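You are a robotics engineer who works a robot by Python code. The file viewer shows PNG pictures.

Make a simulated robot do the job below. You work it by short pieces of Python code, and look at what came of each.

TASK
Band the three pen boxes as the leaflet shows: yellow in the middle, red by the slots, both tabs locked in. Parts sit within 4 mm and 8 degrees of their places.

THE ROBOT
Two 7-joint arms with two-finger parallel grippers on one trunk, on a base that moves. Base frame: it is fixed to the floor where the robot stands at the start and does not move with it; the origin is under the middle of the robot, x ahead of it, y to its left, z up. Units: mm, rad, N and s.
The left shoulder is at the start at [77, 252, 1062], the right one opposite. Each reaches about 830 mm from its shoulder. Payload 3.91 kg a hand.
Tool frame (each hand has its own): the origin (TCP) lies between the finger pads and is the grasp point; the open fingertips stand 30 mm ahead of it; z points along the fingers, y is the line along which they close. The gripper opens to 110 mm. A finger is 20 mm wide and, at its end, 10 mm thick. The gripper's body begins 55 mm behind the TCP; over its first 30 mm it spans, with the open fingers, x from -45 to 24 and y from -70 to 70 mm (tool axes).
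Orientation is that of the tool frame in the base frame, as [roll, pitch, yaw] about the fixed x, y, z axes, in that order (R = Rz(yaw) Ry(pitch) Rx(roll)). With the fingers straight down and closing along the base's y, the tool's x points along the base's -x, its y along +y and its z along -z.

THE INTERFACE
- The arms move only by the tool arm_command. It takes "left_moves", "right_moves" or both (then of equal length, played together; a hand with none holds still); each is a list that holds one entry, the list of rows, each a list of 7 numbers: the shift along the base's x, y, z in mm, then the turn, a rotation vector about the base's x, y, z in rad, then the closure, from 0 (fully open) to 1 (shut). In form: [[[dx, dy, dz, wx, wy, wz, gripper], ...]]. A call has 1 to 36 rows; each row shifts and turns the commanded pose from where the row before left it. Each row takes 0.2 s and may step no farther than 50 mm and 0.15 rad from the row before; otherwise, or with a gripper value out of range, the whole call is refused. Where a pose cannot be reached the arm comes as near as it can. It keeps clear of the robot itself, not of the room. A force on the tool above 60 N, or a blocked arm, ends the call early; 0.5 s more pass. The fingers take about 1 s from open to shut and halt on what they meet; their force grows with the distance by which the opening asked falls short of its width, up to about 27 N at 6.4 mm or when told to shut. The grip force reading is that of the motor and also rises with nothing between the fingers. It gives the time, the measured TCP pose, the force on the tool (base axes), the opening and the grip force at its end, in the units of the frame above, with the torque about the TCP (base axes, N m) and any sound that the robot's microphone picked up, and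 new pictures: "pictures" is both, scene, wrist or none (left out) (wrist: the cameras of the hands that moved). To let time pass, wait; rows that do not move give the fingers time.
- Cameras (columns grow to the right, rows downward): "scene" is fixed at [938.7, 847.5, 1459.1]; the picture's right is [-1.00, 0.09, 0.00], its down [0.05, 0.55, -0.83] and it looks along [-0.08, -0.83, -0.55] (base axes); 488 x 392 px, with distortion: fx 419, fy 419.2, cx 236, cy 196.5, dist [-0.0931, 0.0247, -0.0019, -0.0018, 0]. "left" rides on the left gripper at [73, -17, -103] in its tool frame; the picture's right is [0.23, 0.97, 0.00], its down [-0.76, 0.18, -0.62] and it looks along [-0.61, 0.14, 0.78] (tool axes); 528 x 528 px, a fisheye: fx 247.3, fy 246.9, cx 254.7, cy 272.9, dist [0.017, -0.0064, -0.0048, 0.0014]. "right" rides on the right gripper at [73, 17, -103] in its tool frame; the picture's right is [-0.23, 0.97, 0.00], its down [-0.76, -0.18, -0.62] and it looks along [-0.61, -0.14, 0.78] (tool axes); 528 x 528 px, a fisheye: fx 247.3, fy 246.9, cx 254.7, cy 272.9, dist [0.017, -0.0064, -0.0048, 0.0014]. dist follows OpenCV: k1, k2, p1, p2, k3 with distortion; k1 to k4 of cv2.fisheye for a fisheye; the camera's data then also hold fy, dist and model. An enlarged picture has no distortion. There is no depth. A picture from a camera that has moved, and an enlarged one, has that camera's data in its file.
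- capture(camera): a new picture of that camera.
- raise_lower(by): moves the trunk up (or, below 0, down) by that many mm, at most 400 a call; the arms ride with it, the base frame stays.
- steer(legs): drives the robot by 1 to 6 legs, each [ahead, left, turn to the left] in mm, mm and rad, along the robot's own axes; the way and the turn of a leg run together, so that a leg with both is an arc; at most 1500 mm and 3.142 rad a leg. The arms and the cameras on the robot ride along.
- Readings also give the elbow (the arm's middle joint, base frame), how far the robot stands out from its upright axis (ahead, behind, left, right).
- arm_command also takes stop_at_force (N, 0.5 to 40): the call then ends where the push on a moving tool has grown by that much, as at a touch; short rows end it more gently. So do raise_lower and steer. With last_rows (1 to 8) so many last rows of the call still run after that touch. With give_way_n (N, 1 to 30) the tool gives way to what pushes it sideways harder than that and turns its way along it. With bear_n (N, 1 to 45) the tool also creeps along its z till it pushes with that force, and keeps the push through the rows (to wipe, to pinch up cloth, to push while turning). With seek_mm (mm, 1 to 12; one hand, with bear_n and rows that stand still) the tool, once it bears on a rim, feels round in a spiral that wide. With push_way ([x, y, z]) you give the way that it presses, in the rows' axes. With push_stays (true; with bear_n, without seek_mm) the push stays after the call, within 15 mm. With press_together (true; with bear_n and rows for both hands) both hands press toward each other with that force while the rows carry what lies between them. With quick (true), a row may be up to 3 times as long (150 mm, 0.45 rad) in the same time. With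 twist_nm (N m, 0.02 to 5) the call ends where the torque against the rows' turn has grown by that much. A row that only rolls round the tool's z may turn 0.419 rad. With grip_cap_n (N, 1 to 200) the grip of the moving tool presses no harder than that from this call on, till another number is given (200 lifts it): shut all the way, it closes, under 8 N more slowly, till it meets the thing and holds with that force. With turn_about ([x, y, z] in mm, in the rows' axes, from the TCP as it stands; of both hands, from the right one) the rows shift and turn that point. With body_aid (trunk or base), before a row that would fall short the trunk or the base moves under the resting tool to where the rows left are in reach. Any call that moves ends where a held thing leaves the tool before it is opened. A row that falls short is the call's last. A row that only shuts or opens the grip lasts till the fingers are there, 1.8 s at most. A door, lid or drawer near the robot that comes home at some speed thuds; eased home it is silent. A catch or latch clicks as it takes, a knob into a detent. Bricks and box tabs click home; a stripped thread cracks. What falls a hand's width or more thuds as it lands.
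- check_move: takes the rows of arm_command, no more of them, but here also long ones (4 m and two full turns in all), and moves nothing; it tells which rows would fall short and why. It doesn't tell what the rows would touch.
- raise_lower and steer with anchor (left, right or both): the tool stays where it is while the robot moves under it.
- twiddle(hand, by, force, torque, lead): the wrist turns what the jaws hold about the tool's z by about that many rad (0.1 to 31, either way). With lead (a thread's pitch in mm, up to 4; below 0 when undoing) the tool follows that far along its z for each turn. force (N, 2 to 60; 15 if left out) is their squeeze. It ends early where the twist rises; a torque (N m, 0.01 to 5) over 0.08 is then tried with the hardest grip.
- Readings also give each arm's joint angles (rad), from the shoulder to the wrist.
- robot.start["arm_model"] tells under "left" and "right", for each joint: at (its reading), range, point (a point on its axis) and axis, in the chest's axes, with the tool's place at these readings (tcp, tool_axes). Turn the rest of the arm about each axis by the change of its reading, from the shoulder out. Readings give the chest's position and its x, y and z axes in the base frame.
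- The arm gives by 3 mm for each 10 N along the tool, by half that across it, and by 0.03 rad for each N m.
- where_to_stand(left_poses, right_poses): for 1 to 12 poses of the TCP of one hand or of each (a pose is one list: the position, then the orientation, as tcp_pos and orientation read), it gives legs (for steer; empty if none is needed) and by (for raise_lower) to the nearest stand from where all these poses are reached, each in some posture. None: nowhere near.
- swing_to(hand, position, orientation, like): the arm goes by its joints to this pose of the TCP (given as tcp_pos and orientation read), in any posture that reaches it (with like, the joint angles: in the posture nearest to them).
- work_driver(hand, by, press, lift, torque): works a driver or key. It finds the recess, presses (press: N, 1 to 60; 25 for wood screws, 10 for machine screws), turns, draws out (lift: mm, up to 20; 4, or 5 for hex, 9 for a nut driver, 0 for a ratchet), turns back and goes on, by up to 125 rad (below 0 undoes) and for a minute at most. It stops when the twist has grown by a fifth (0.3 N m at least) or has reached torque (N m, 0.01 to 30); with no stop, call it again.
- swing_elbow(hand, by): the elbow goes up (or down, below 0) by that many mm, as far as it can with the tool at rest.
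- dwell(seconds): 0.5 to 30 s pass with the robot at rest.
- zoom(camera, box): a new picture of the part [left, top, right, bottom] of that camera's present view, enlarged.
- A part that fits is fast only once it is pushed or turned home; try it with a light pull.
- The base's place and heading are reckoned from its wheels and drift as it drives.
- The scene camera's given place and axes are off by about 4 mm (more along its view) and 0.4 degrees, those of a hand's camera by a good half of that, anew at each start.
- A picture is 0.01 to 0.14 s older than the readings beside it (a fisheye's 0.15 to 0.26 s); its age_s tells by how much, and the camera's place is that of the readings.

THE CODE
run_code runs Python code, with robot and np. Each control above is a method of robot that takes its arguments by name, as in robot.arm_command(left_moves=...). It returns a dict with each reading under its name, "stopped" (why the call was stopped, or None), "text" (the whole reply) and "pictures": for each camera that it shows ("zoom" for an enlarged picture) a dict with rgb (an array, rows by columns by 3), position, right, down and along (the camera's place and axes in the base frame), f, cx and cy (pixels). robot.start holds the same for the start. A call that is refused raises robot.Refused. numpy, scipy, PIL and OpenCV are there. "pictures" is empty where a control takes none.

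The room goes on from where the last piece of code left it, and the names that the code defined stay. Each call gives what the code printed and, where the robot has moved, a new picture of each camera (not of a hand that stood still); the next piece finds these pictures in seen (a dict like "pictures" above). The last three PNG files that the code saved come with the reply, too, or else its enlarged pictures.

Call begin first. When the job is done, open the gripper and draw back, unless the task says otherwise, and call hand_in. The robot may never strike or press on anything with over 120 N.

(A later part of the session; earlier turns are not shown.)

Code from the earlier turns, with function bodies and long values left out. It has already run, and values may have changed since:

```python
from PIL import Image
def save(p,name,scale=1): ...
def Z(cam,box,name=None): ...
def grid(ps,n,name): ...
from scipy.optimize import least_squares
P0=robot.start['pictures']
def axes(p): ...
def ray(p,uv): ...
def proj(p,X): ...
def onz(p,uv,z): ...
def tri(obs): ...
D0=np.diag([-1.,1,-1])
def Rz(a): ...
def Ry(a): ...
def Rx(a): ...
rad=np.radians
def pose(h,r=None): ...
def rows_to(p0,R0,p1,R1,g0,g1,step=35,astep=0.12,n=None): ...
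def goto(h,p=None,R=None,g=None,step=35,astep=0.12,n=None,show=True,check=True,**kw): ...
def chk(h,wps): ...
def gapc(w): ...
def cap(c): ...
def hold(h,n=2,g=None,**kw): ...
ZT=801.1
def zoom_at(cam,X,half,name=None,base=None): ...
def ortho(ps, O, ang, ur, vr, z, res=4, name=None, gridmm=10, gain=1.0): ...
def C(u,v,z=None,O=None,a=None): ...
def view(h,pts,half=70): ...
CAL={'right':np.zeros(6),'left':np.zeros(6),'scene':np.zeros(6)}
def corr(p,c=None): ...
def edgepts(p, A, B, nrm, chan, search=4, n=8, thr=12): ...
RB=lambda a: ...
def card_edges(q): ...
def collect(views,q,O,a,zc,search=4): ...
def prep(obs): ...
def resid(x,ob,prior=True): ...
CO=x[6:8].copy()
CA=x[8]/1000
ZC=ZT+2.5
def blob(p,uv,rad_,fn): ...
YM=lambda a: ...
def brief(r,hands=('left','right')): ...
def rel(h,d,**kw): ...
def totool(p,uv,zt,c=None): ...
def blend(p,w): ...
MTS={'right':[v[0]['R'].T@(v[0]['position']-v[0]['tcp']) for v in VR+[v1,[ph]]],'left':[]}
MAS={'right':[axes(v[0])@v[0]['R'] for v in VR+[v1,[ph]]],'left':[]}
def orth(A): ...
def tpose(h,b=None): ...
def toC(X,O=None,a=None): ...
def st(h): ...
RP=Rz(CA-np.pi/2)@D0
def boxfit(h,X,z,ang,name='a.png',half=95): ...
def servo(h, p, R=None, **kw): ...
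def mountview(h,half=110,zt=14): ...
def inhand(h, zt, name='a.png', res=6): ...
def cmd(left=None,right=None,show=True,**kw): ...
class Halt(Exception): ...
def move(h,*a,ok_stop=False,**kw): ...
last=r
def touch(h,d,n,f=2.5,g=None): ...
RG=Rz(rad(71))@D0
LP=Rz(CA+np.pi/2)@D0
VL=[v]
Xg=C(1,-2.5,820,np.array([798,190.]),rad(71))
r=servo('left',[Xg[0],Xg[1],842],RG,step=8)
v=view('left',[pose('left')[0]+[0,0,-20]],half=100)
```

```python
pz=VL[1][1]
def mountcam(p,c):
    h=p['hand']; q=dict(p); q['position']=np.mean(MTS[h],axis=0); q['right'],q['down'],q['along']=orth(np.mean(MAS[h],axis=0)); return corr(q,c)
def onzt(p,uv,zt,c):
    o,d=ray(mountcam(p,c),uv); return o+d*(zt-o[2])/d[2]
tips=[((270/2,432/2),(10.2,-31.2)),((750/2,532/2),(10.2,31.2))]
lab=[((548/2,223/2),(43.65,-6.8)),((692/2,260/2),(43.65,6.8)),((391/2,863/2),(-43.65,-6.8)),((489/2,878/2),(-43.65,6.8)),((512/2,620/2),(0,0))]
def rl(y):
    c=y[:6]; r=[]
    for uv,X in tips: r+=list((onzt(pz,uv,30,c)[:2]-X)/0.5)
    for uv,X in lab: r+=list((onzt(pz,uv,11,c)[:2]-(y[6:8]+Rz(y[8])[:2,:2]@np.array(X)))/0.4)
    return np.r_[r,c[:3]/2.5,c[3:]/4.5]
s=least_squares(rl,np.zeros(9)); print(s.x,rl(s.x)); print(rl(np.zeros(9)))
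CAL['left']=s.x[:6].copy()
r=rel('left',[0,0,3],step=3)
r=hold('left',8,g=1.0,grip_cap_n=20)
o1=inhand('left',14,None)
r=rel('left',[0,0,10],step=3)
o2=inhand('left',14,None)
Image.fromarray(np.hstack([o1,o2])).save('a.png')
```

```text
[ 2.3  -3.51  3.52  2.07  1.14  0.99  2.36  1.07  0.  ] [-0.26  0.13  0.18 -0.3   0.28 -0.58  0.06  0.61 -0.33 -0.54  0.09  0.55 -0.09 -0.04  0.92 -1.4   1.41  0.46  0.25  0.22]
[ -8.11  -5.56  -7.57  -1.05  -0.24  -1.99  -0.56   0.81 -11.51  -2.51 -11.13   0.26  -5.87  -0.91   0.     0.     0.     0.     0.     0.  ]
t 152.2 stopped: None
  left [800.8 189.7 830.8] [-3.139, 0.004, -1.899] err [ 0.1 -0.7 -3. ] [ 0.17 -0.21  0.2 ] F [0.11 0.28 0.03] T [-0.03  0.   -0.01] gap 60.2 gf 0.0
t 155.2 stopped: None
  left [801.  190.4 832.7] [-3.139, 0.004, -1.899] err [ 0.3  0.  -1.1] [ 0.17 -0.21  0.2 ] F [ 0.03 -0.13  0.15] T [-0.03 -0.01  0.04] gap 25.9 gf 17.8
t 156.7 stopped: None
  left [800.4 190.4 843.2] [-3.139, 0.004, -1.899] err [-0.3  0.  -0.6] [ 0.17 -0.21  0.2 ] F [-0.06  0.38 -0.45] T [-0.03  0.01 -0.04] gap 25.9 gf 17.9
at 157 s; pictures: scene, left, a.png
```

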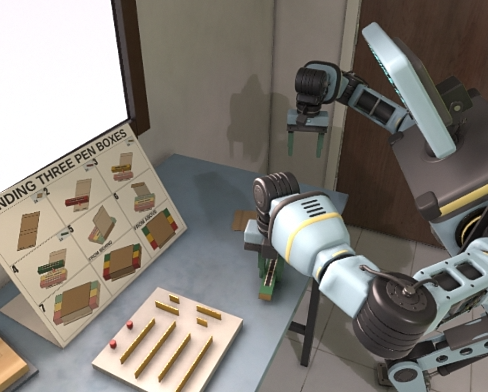

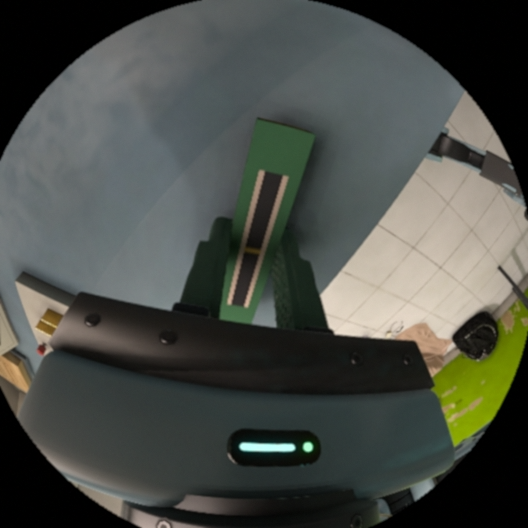

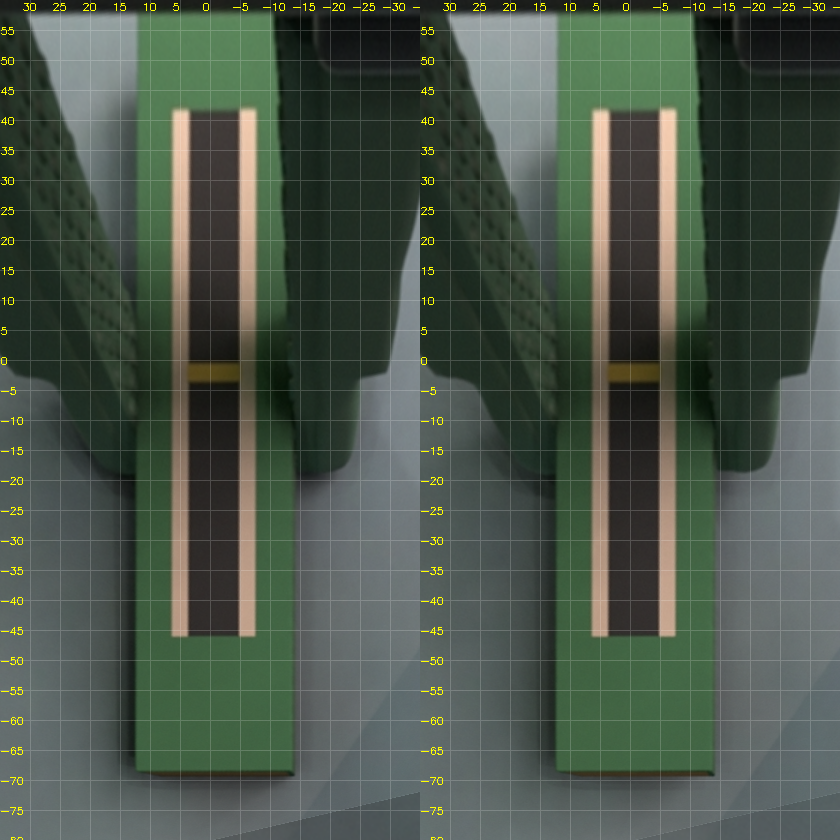

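```python
r=rel('left',[0,0,22],step=5,show=False)
r=move('left',C(99,3,863),LP,step=12,astep=0.05); st('left')
r=servo('left',C(98,3,842),LP,step=5); st('left')
v1=view('left',[C(70,-10)],half=110)
o=ortho([corr(p) for p in v1[:2]],CO,CA,(-15,130),(-80,80),ZC+19,5,'a.png',gain=1.3)
o=ortho([corr(p) for p in v1[:2]],CO,CA,(-15,230),(-80,80),ZC,4,'b.png',gain=1.3)
```

```text
t 162.7 stopped: None
  left [744.7 -13.8 862.3] [-3.138, -0.004, -1.793] err [-0.87 -1.42 -0.7 ] [-0.27 -0.15  0.05] F [ 0.   -0.16  0.02] T [ 0.01  0.01 -0.01] gap 25.9 gf 17.6
   left card frame: cam [98.33  1.62 62.05] read [98.47  1.42 61.2 ] cmd [99.   3.  61.9] angerr [-0.26 -0.03  0.1 ]
t 164.4 stopped: None
  left [745.4 -12.4 841.3] [-3.138, -0.004, -1.793] err [-0.12 -1.53 -0.89] [-0.27 -0.15  0.05] F [-0.27 -0.19 -0.12] T [-0.01  0.02 -0.01] gap 25.9 gf 17.7
   left card frame: cam [98.81  1.67 39.17] read [98.84  2.94 40.2 ] cmd [98.62  4.46 41.09] angerr [-0.32 -0.04  0.01]
at 164 s; pictures: scene, left, a.png, b.png
```

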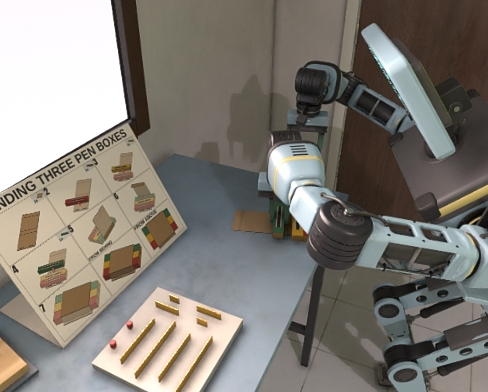

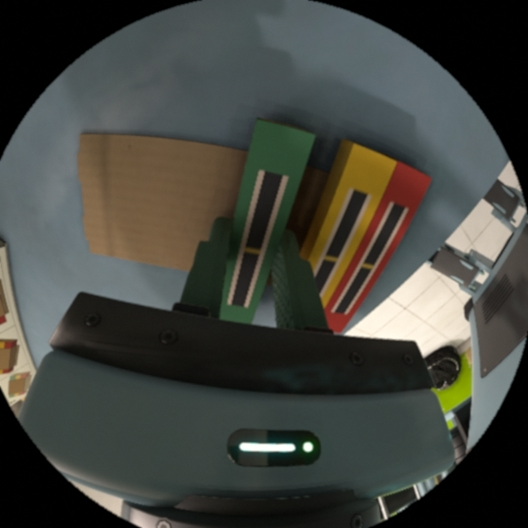

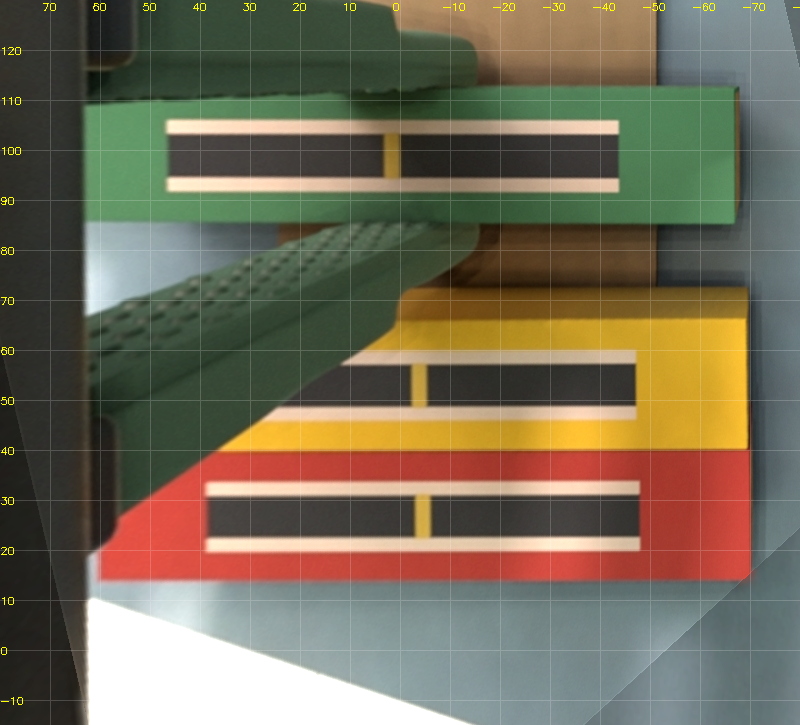

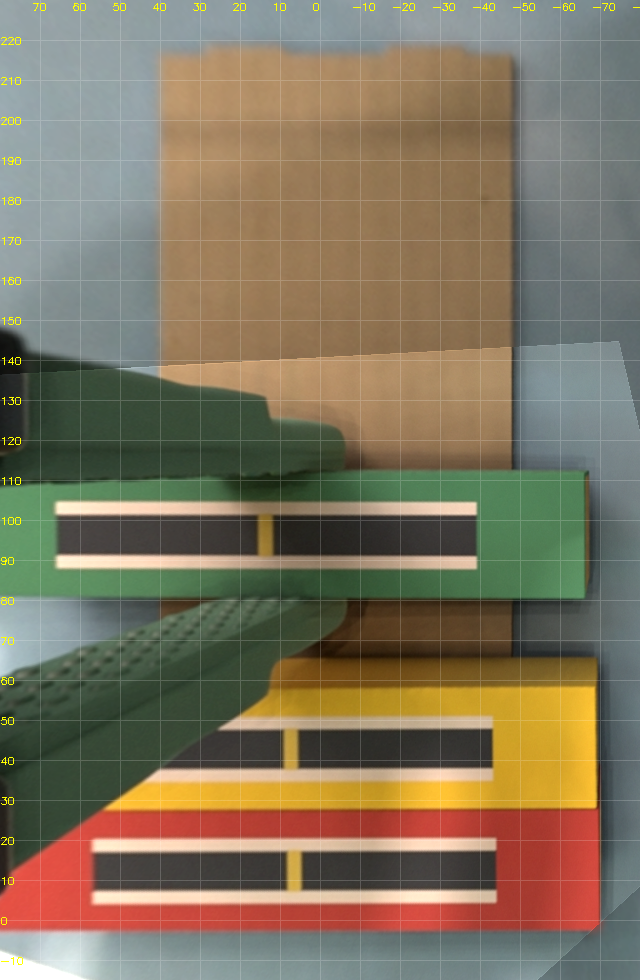

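```python
r=rel('left',Rz(CA)@[-1.5,-2.2,0],step=2); st('left')
touch('left',[0,0,-1],12); st('left')
r=hold('left',4,g=gapc(32))
r=rel('left',[0,0,28],step=6,show=False)
r=rel('left',Rz(CA)@[-35,0,0],g=0.0,step=10,settle=5); st('left')
v1=view('left',[C(60,-10)],half=120)
o=ortho([corr(p) for p in v1[:2]],CO,CA,(-15,130),(-80,80),ZC+19,5,'a.png',gain=1.1)
o=ortho([corr(p) for p in v1[:2]],CO,CA,(-15,130),(-80,80),ZC,5,'b.png',gain=1.1)
```

```text
t 165.5 stopped: None
  left [744.4 -12.4 840.6] [-3.139, 0.005, -1.79] err [ 0.83  0.29 -1.59] [ 0.25 -0.21  0.22] F [ 0.4  -0.11 -0.17] T [ 0.03 -0.01 -0.02] gap 25.9 gf 18.1
   left card frame: cam [96.69  1.02 38.99] read [97.87  2.72 39.5 ] cmd [97.12  2.26 41.09] angerr [ 0.25 -0.19  0.11]
touch: stopped in row 9 (left hand): the force on the tool changed 
t 168.4 stopped: None
  left [743.2 -13.7 834. ] [-3.139, 0.004, -1.79] err [0. 0. 0.] [ 0.19 -0.2   0.22] F [ 0.22 -0.23  0.45] T [-0.01 -0.01 -0.01] gap 25.9 gf 17.8
   left card frame: cam [97.34  1.55 32.86] read [96.98  1.19 32.9 ] cmd [96.98  1.19 32.9 ] angerr [ 0.15 -0.2   0.13]
t 170.1 stopped: None
  left [743.2 -13.7 834. ] [-3.139, 0.004, -1.79] err [0. 0. 0.] [ 0.19 -0.2   0.22] F [-0.13  0.1   0.07] T [0.02 0.02 0.01] gap 31.7 gf 0.1
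t 173.7 stopped: None
  left [708.7  -5.  862.6] [-3.138, 0.007, -1.79] err [-0.37  0.96  0.6 ] [ 0.35 -0.29  0.22] F [ 0.02 -0.03 -0.09] T [0.   0.01 0.02] gap 109.9 gf 0.1
   left card frame: cam [62.35  2.34 60.72] read [61.41  2.04 61.5 ] cmd [61.98  1.19 60.9 ] angerr [ 0.28 -0.29  0.2 ]
at 174 s; pictures: scene, left, a.png, b.png
```

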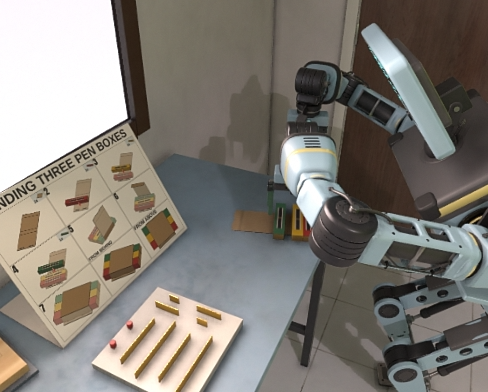

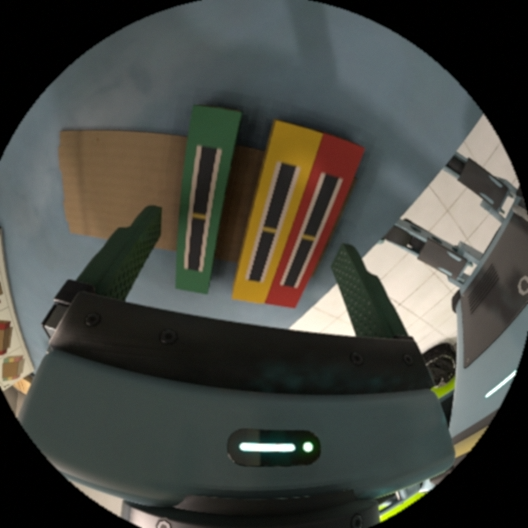

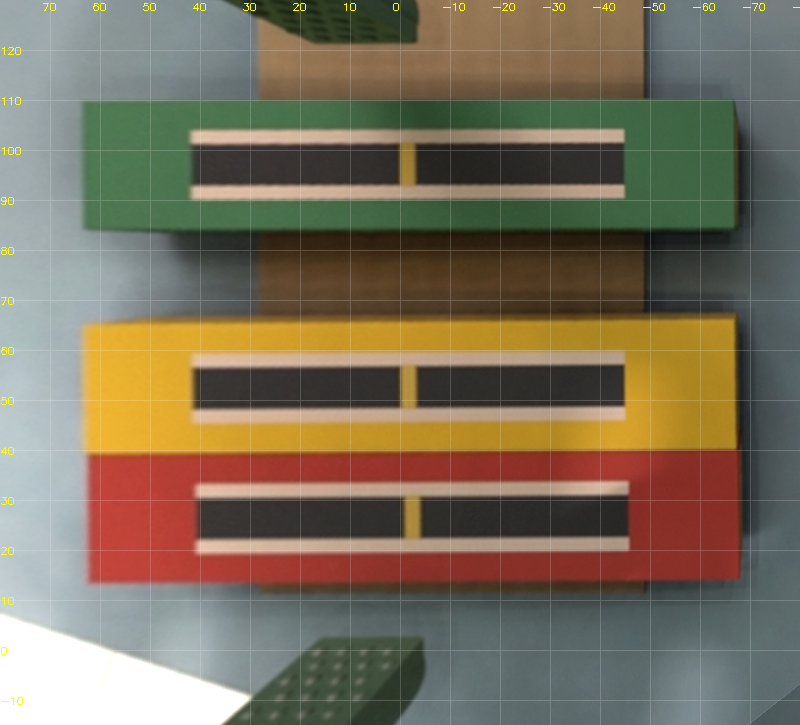

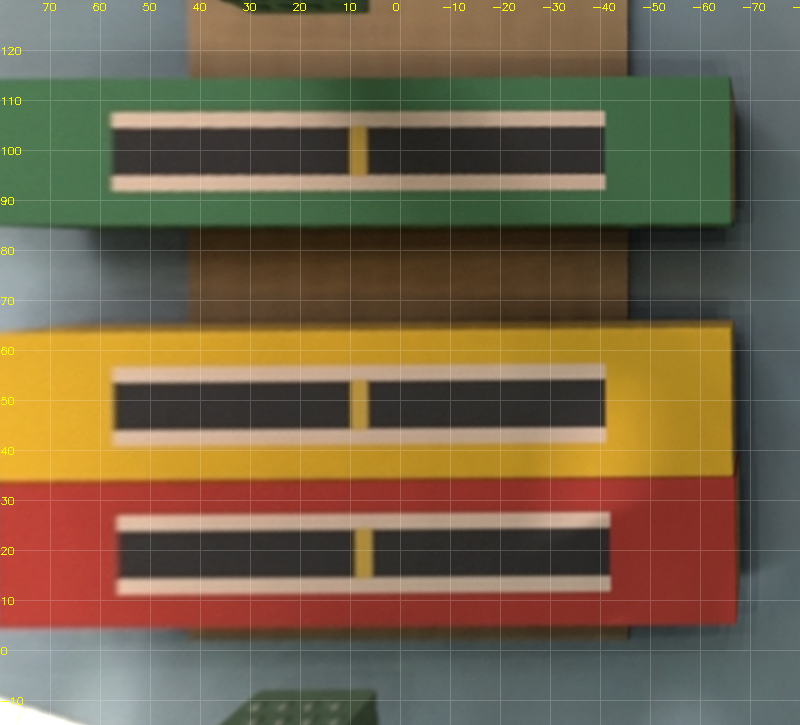

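```python
r=rel('left',Rz(CA)@[0,-2,-24.5],step=5); pt,_=st('left')
r=servo('left',C(52.3,0,837),LP,step=2); st('left')
rows=[[0,0,0,0,0,0,gapc(w)] for w in np.linspace(107,86,8)]+[[0,0,0,0,0,0,gapc(86)]]*3
r=cmd(left=rows,grip_cap_n=12)
v1=view('left',[C(55,-10)],half=130)
o=ortho([corr(p) for p in v1[:2]],CO,CA,(-15,130),(-80,80),ZC+19,5,'a.png',gain=1.1)
o=ortho([corr(p) for p in v1[:2]],CO,CA,(-15,130),(-80,80),ZC,5,'b.png',gain=1.1)
```

```text
t 175.4 stopped: None
  left [709.   -8.1 837.8] [-3.137, 0.005, -1.792] err [ 0.38 -0.19  0.3 ] [ 0.22 -0.32  0.11] F [-0.49 -0.17 -0.37] T [ 0.01  0.   -0.02] gap 109.9 gf 0.0
   left card frame: cam [62.34 -0.11 36.63] read [62.39 -0.92 36.7 ] cmd [61.98 -0.81 36.4 ] angerr [ 0.28 -0.32  0.12]
t 177.3 stopped: None
  left [698.4  -5.7 835.8] [-3.137, 0.005, -1.792] err [-0.51 -0.44 -0.94] [ 0.22 -0.32  0.11] F [0.13 0.27 0.11] T [ 0.04  0.   -0.03] gap 109.9 gf 0.1
   left card frame: cam [52.42 -0.57 35.63] read [51.52 -0.92 34.7 ] cmd [51.92 -0.38 35.64] angerr [ 0.2  -0.33  0.11]
t 179.7 stopped: None
  left [698.5  -5.8 835.8] [-3.136, 0.005, -1.79] err [-0.41 -0.54 -0.94] [ 0.21 -0.38  0.22] F [ 0.06 -0.07  0.19] T [ 0.01 -0.02  0.02] gap 86.0 gf 0.1
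at 180 s; pictures: scene, left, a.png, b.png
```

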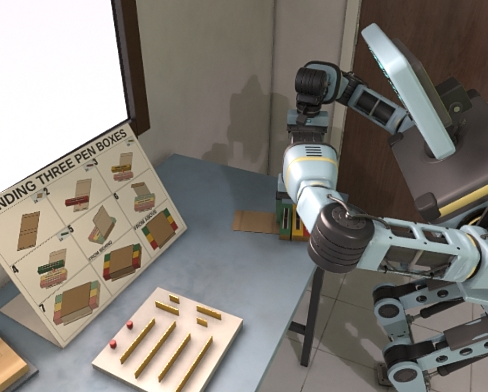

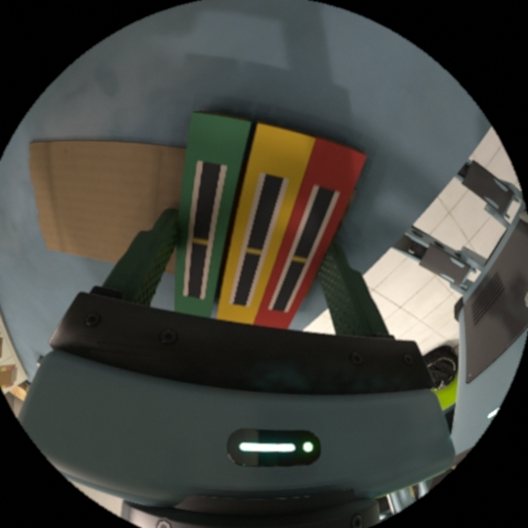

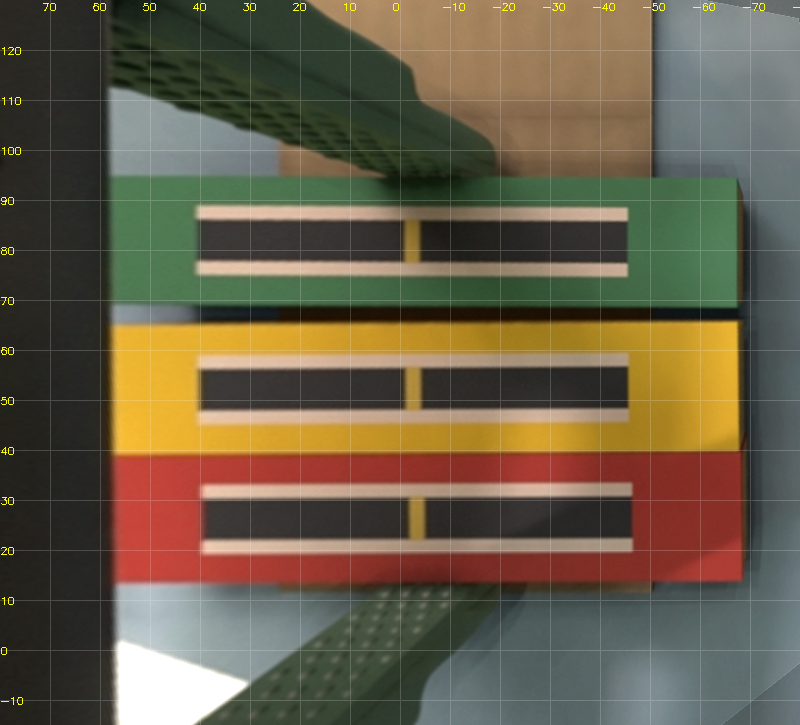

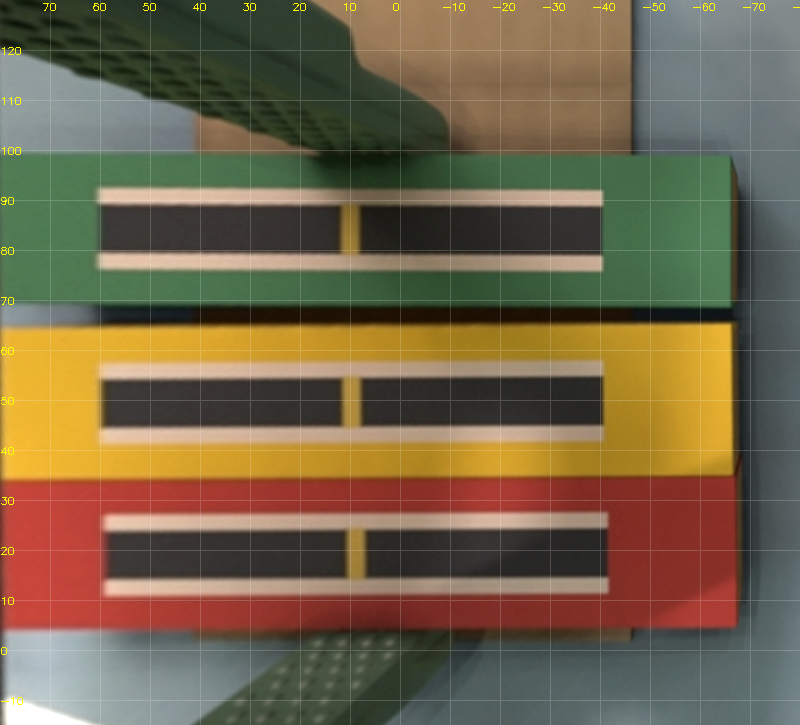

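```python
r=cmd(left=[[0,0,0,0,0,0,gapc(w)] for w in (82.5,79,76,76,76,76)],grip_cap_n=10)
r=hold('left',4,g=gapc(100))
r=rel('left',[0,0,35],step=7,g=0.0,show=False)
LF=Rz(CA)@D0
r=move('left',C(55,0,885),LF,step=20); st('left')
v1=view('left',[C(10,0),C(90,0)],half=95)
o=ortho([corr(p) for p in v1],CO,CA,(-15,130),(-80,80),ZC+19,5,'a.png',gain=1.1)
o=ortho([corr(p) for p in v1],CO,CA,(-15,60),(-80,80),ZC,6,'b.png',gain=1.1)
```

```text
t 181.3 stopped: None
  left [698.6  -5.8 835.9] [-3.134, 0.004, -1.79] err [-0.31 -0.54 -0.84] [ 0.13 -0.47  0.22] F [ 0.24 -0.17  0.4 ] T [ 0.01  0.01 -0.01] gap 79.8 gf 7.9
t 182.5 stopped: None
  left [698.6  -5.8 835.9] [-3.134, 0.004, -1.79] err [-0.31 -0.54 -0.84] [ 0.13 -0.47  0.22] F [-0.03  0.04  0.04] T [-0.01  0.01 -0.03] gap 99.6 gf 0.1
t 187.7 stopped: None
  left [701.   -5.1 884.6] [-3.134, 0.004, 2.92] err [-1.    0.47 -0.4 ] [-0.47 -0.13  0.08] F [-0.14  0.49 -0.48] T [ 0.01 -0.01 -0.03] gap 109.8 gf 0.2
   left card frame: cam [55.67  2.09 84.15] read [53.93  0.24 83.5 ] cmd [55.  -0.  83.9] angerr [-0.29 -0.18  0.26]
at 188 s; pictures: scene, left, a.png, b.png
```

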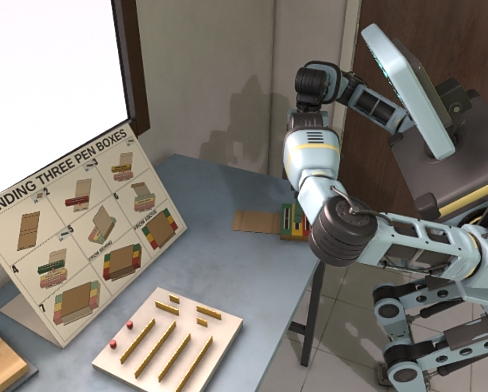

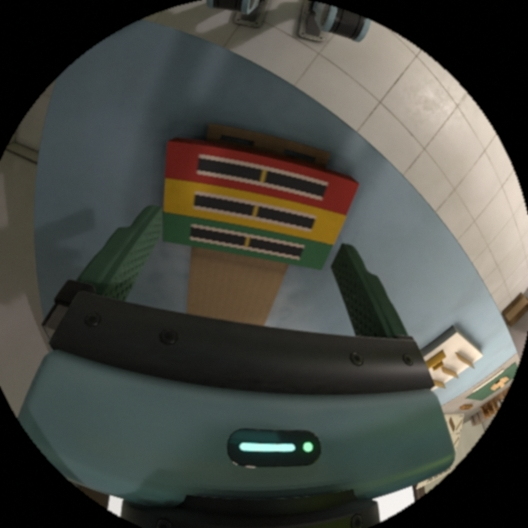

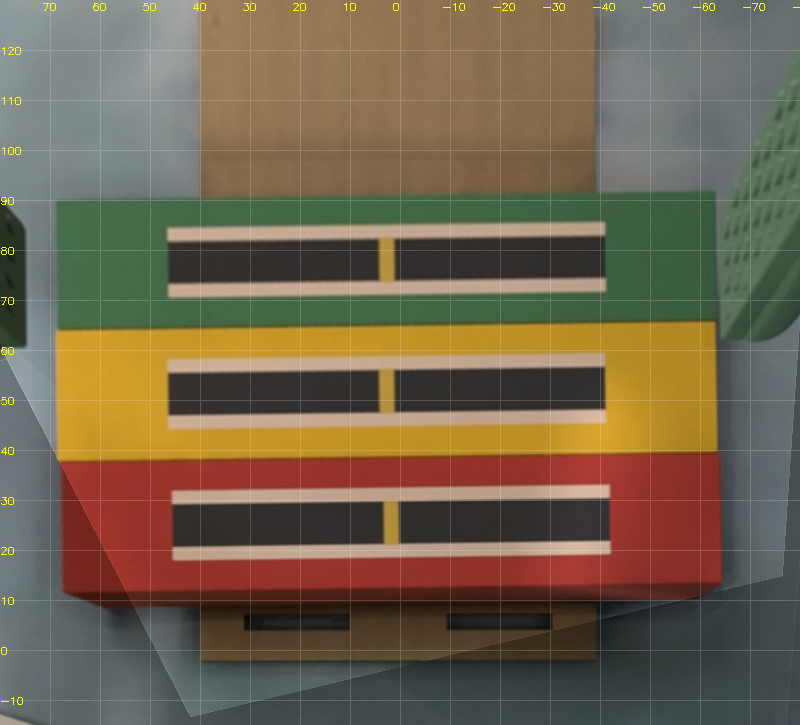

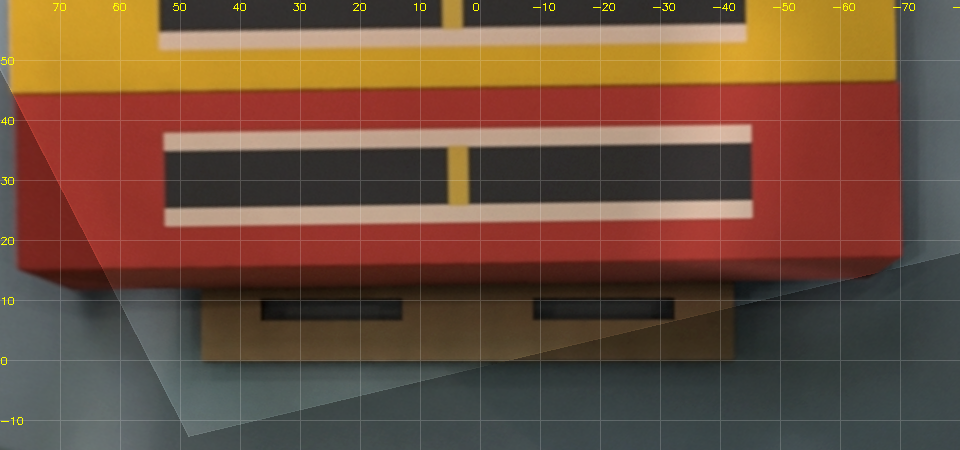

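```python
LP2=Rz(CA+np.pi/2-rad(0.6))@D0
r=move('left',C(51,1,862),LP2,g=gapc(98),step=20,show=False); st('left')
r=servo('left',C(50,1,837),LP2,step=5); pt,_=st('left')
v1=view('left',[C(45,-20)],half=130)
o=ortho([corr(p) for p in v1[:2]],CO,CA,(-15,130),(-80,80),ZC+19,5,'a.png',gain=1.1)
o=inhand('left',14,None)
o=ortho(mountview('left',half=130),[0,0],0,(-80,60),(-60,60),-14.5,6,'b.png',gridmm=5)
```

```text
left card frame: cam [50.3   0.85 63.35] read [49.37  1.77 62.9 ] cmd [51.   1.  60.9] angerr [ 0.04 -0.15  0.21]
t 193.1 stopped: None
  left [696.7  -3.5 834.7] [-3.138, -0.002, -1.801] err [-1.64  0.44 -0.03] [-0.16 -0.17  0.19] F [ 0.18 -0.2   0.17] T [ 0.   -0.02 -0.01] gap 97.7 gf 0.2
   left card frame: cam [49.12  0.96 33.35] read [49.38  0.85 33.6 ] cmd [51.07  0.78 33.63] angerr [ 0.01 -0.2   0.25]
at 193 s; pictures: scene, left, a.png, b.png
```

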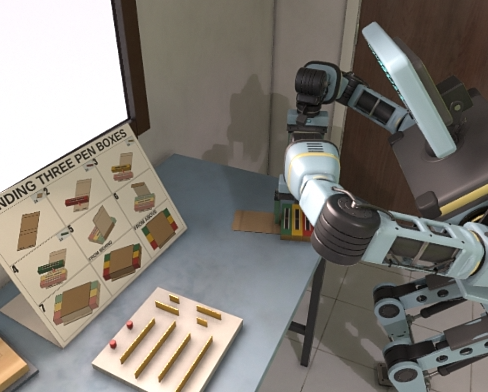

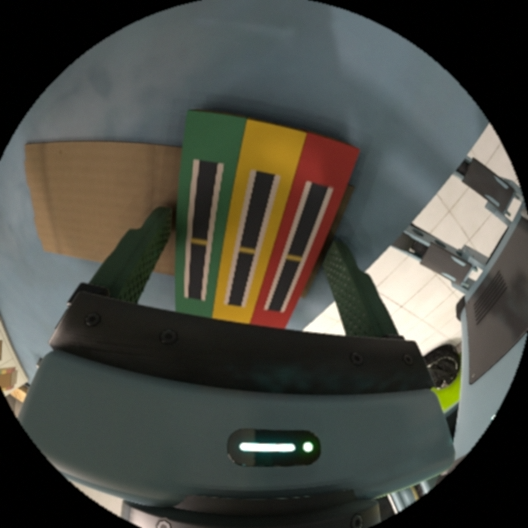

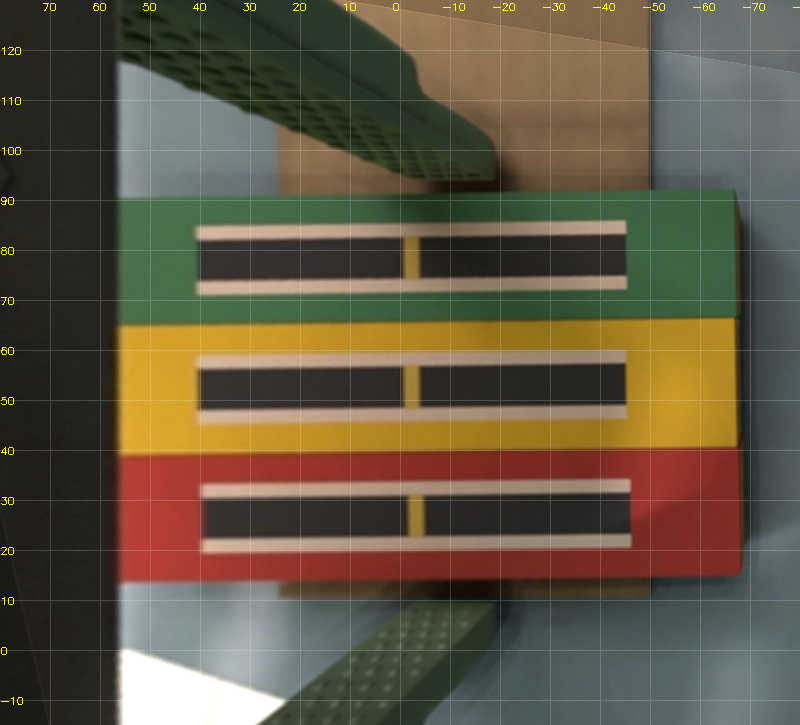

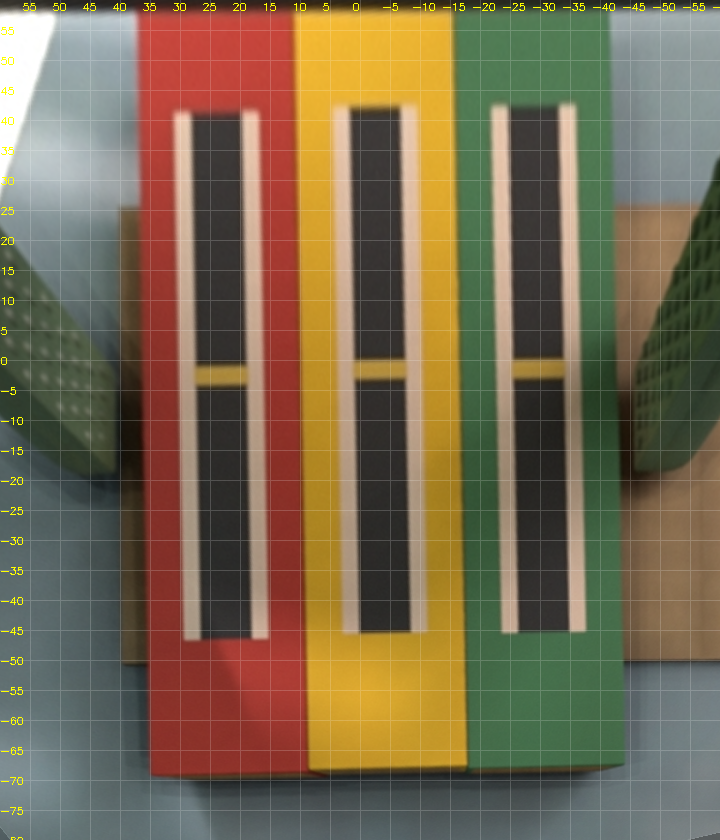

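```python
r=cmd(left=[[0,0,0,0,0,0,gapc(w)] for w in (94,90,86,82,82,82,82)],grip_cap_n=10)
o=ortho(mountview('left',half=130),[0,0],0,(-80,60),(-60,60),-14.5,6,'b.png',gridmm=5)
```

```text
t 194.7 stopped: None
  left [696.8  -3.5 834.8] [-3.138, -0.002, -1.801] err [-1.54  0.44  0.07] [-0.16 -0.17  0.19] F [ 0.06  0.04 -0.08] T [ 0.02 -0.02  0.02] gap 81.6 gf 0.0
at 195 s; pictures: scene, left, b.png
```

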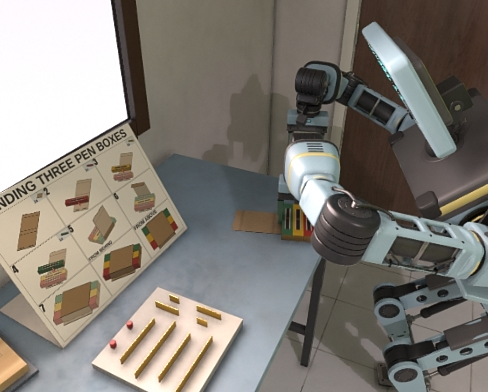

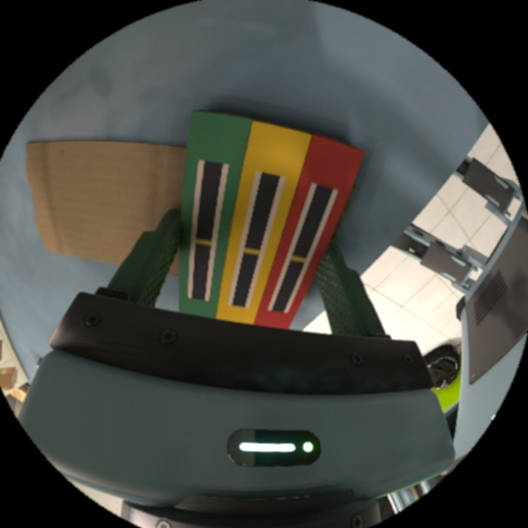

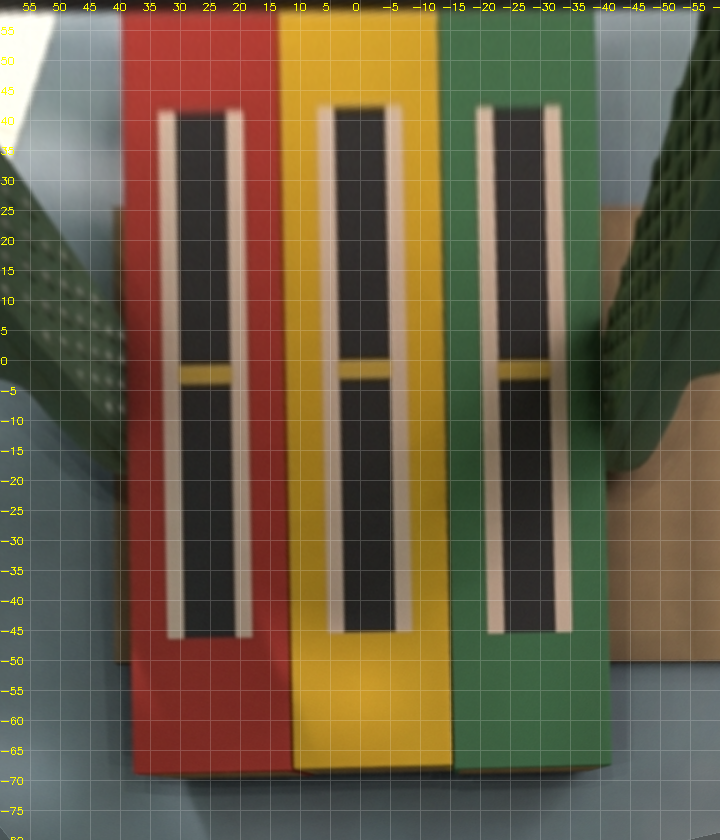

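```python
r=cmd(left=[[0,0,0,0,0,0,gapc(w)] for w in (77,74,74,74,74)],grip_cap_n=16)
r=cmd(left=[[0,0,0,0,0,0,gapc(w)] for w in (78,82,86,90,96,96,96)],show=False)
r=rel('left',[0,0,35],step=7,show=False)
r=move('left',C(70,0,885),LF,g=0.0,step=20); st('left')
v1=view('left',[C(10,0),C(90,0)],half=95)
o=ortho([corr(p) for p in v1],CO,CA,(-15,130),(-80,80),ZC+19,5,'a.png',gain=1.1)
o=ortho([corr(p) for p in v1],CO,CA,(-15,60),(-80,80),ZC,6,'b.png',gain=1.3)
```

```text
t 200.9 stopped: None
  left [696.7  -3.5 834.8] [-3.138, -0.002, -1.801] err [-1.64  0.44  0.07] [-0.16 -0.17  0.19] F [-0.07 -0.19 -0.1 ] T [-0.03  0.   -0.03] gap 78.8 gf 15.0
t 208.1 stopped: None
  left [713.6  -8.3 886.5] [-3.136, 0.002, 2.921] err [-3.02  0.59  1.5 ] [-0.34 -0.04  0.14] F [0.16 0.07 0.21] T [0.01 0.05 0.03] gap 110.2 gf 0.0
   left card frame: cam [70.76  0.24 85.66] read [66.92 -0.1  85.4 ] cmd [70.   0.  83.9] angerr [-0.22 -0.03  0.19]
at 208 s; pictures: scene, left, a.png, b.png
```

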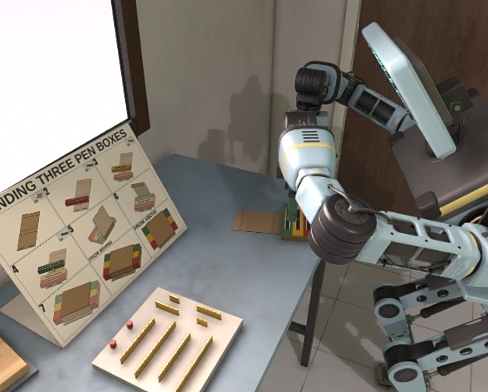

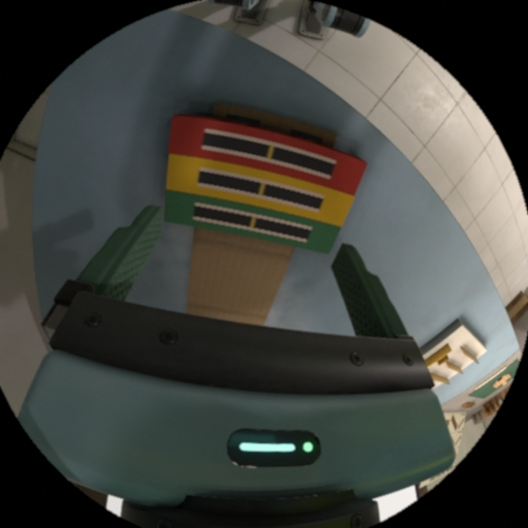

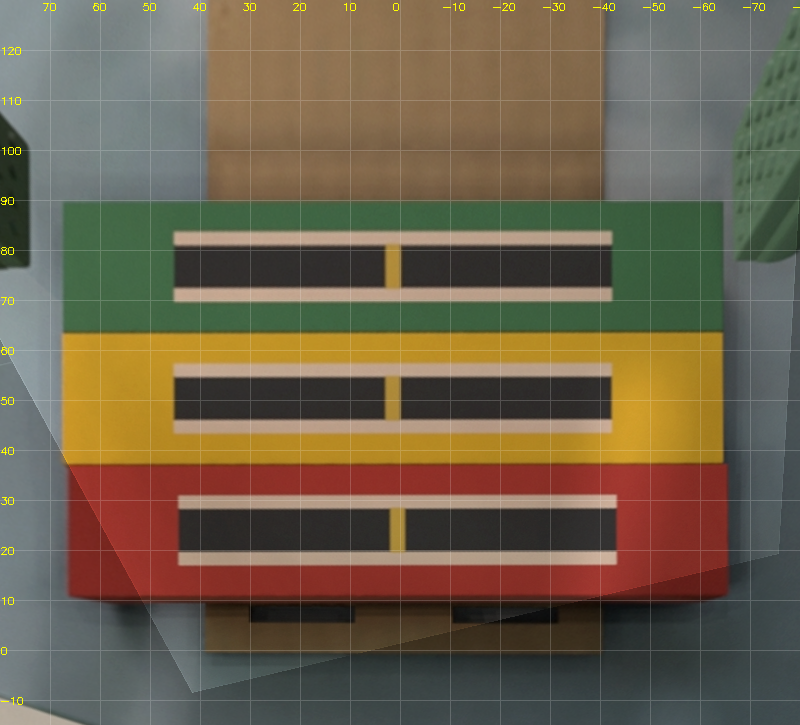

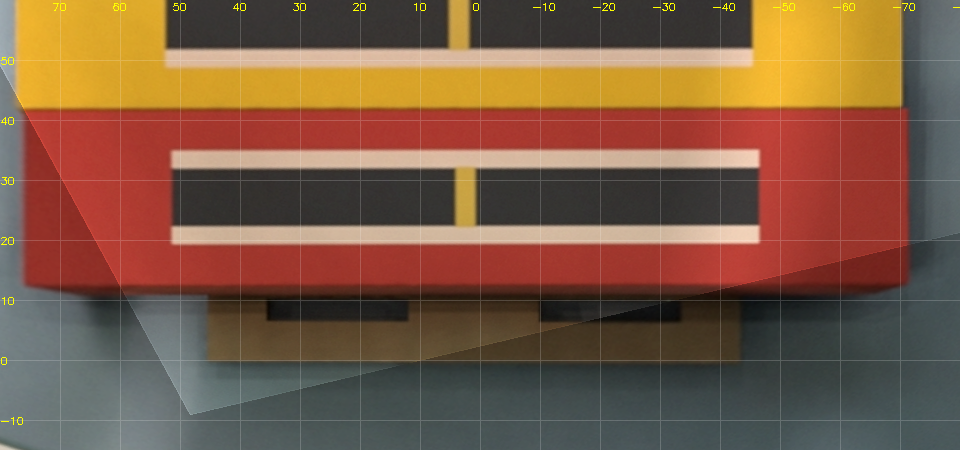

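```python
def RL(a,yaw=0): return Rz(CA+rad(yaw))@Rx(-rad(a))@Rz(np.pi/2)@D0      # left hand, leaning in from the left, camera on top
def RRt(a,yaw=0): return Rz(CA+rad(yaw))@Rx(rad(a))@Rz(-np.pi/2)@D0     # right hand, leaning in from the right, camera on top
def RF(a): return Rz(CA)@Ry(-rad(a))@D0                                  # closing across the card, fingers leaning ahead by a
def tcp_for(X,R,pt): return np.array(X)-R@np.array(pt,float)
ZB=ZC+19
R1=RL(55); p1=tcp_for(C(50,32,ZB),R1,[-10,0,30]); print(toC(p1))
r=chk('left',[(C(55,60,900),RL(0)),(p1+[0,0,40],R1),(p1,R1)])
def lidpose(th,r0=89,tilt0=0,h0=1.25):
    R=RF(tilt0+th); X=C(91+r0*np.cos(rad(th)),0,ZT+h0+r0*np.sin(rad(th)))
    return tcp_for(X,R,[0,0,28.9]),R
r=chk('right',[(C(180,-100,900),RF(0))]+[lidpose(t) for t in (0,20,40,60,80)])
r=chk('right',[(C(180,-100,900),RF(0)),(C(175,0,880),RF(-20)),(C(175,0,880),RF(-40))])
```

```text
[50.   50.84 46.9 ]
every row is in reach
right hand would fall short: row 2, 3, 4, 5, 6 (row 2: the arm would meet the other arm; short by 5.0 mm and 0.0 rad; another posture of the arm reaches the last pose; with body_aid the robot looks for a place from which the rows are in reach)
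right hand would fall short: row 3 (row 3: the arm would meet the robot's body; short by 1.0 mm and 0.314 rad; no clear posture reaches the last pose from here; it does with the base 71.0 mm ahead and 71.0 to the left; it does with the tool turned by [0.192, -0.419, -0.244] rad about the base axes; with body_aid the robot looks for a place from which the rows are in reach)
at 208 s; pictures: scene
```

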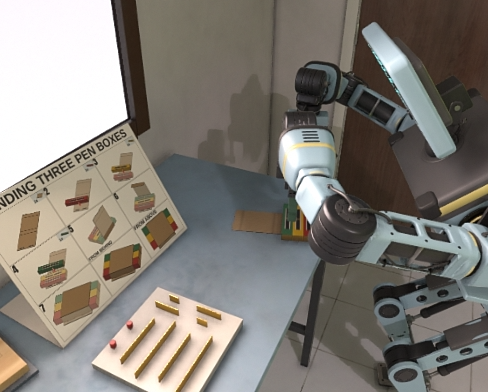

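```python
r=move('left',C(55,60,900),RL(0),g=1.0,step=25,show=False)
r=move('left',p1+[0,0,40],R1,step=20,astep=0.1); st('left')
r=servo('left',p1+[0,0,8],R1,step=8); st('left'); print(last['left_elbow'],last['left_joint angles'])
r=chk('right',[(C(180,-100,900),RF(0))]+[lidpose(t) for t in (0,20,30,40,50,60,70,80)])
s=Z('scene',[200,170,340,282],'a.png')
```

```text
t 214.5 stopped: None
  left [707.6  44.5 889.7] [3.14, -0.961, -1.786] err [-0.77 -0.62  1.7 ] [-0.05  0.06  0.38] F [-0.13 -0.12 -0.09] T [0.02 0.03 0.02] gap 0.1 gf 0.0
   left card frame: cam [48.99 50.16 88.45] read [49.39 50.07 88.6 ] cmd [50.   50.84 86.9 ] angerr [-0.04  0.13  0.21]
t 216.2 stopped: None
  left [706.7  44.9 856.2] [3.14, -0.961, -1.786] err [-2.65 -0.73  1.81] [-0.05  0.06  0.38] F [0.27 0.06 0.06] T [ 0.   -0.02  0.03] gap 0.1 gf 0.1
   left card frame: cam [48.53 50.67 55.07] read [48.42 50.26 55.1 ] cmd [50.85 51.55 53.29] angerr [0.03 0.07 0.29]
[664.7, 489.4, 911.8] [2.089, 0.822, -1.295, 2.047, -1.194, 0.876, -0.49]
every row is in reach
at 216 s; pictures: scene, left, a.png
```

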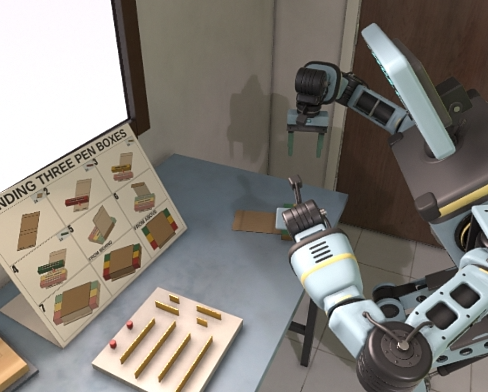

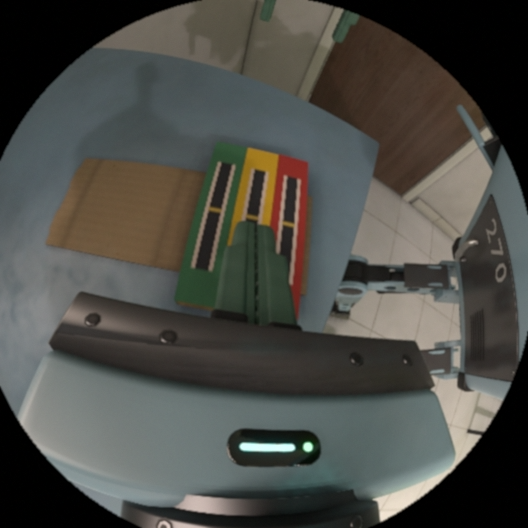

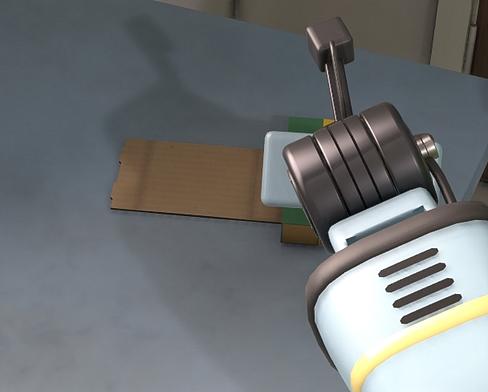

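```python
r=move('right',C(180,-100,910),RF(0),g=0.0,step=25,show=False)
r=move('right',C(180,1,850),RF(0),step=15); st('right')
v1=view('right',[C(170,0)],half=130)
o=ortho([corr(p) for p in v1[:2]],CO,CA,(70,230),(-80,80),ZC,5,'a.png',gain=1.2)
brief(last,['left'])
```

```text
t 222.0 stopped: None
  right [821.9 -33.1 851.8] [-3.138, -0.002, 2.916] err [-2.22 -0.85  1.8 ] [-0.18  0.16 -0.14] F [-0.07  0.42 -0.03] T [ 0.02 -0.01  0.  ] gap 109.9 gf 0.1
   right card frame: cam [180.07   0.7   49.56] read [178.02  -0.32  50.7 ] cmd [180.    1.   48.9] angerr [-0.14  0.14 -0.1 ]
t 222.0 stopped: None
  left [706.6  44.9 856.3] [3.14, -0.961, -1.786] err [-2.75 -0.73  1.91] [-0.05  0.06  0.38] F [ 0.18  0.26 -0.07] T [-0.04  0.   -0.01] gap 0.1 gf 0.0
at 222 s; pictures: scene, right, a.png
```

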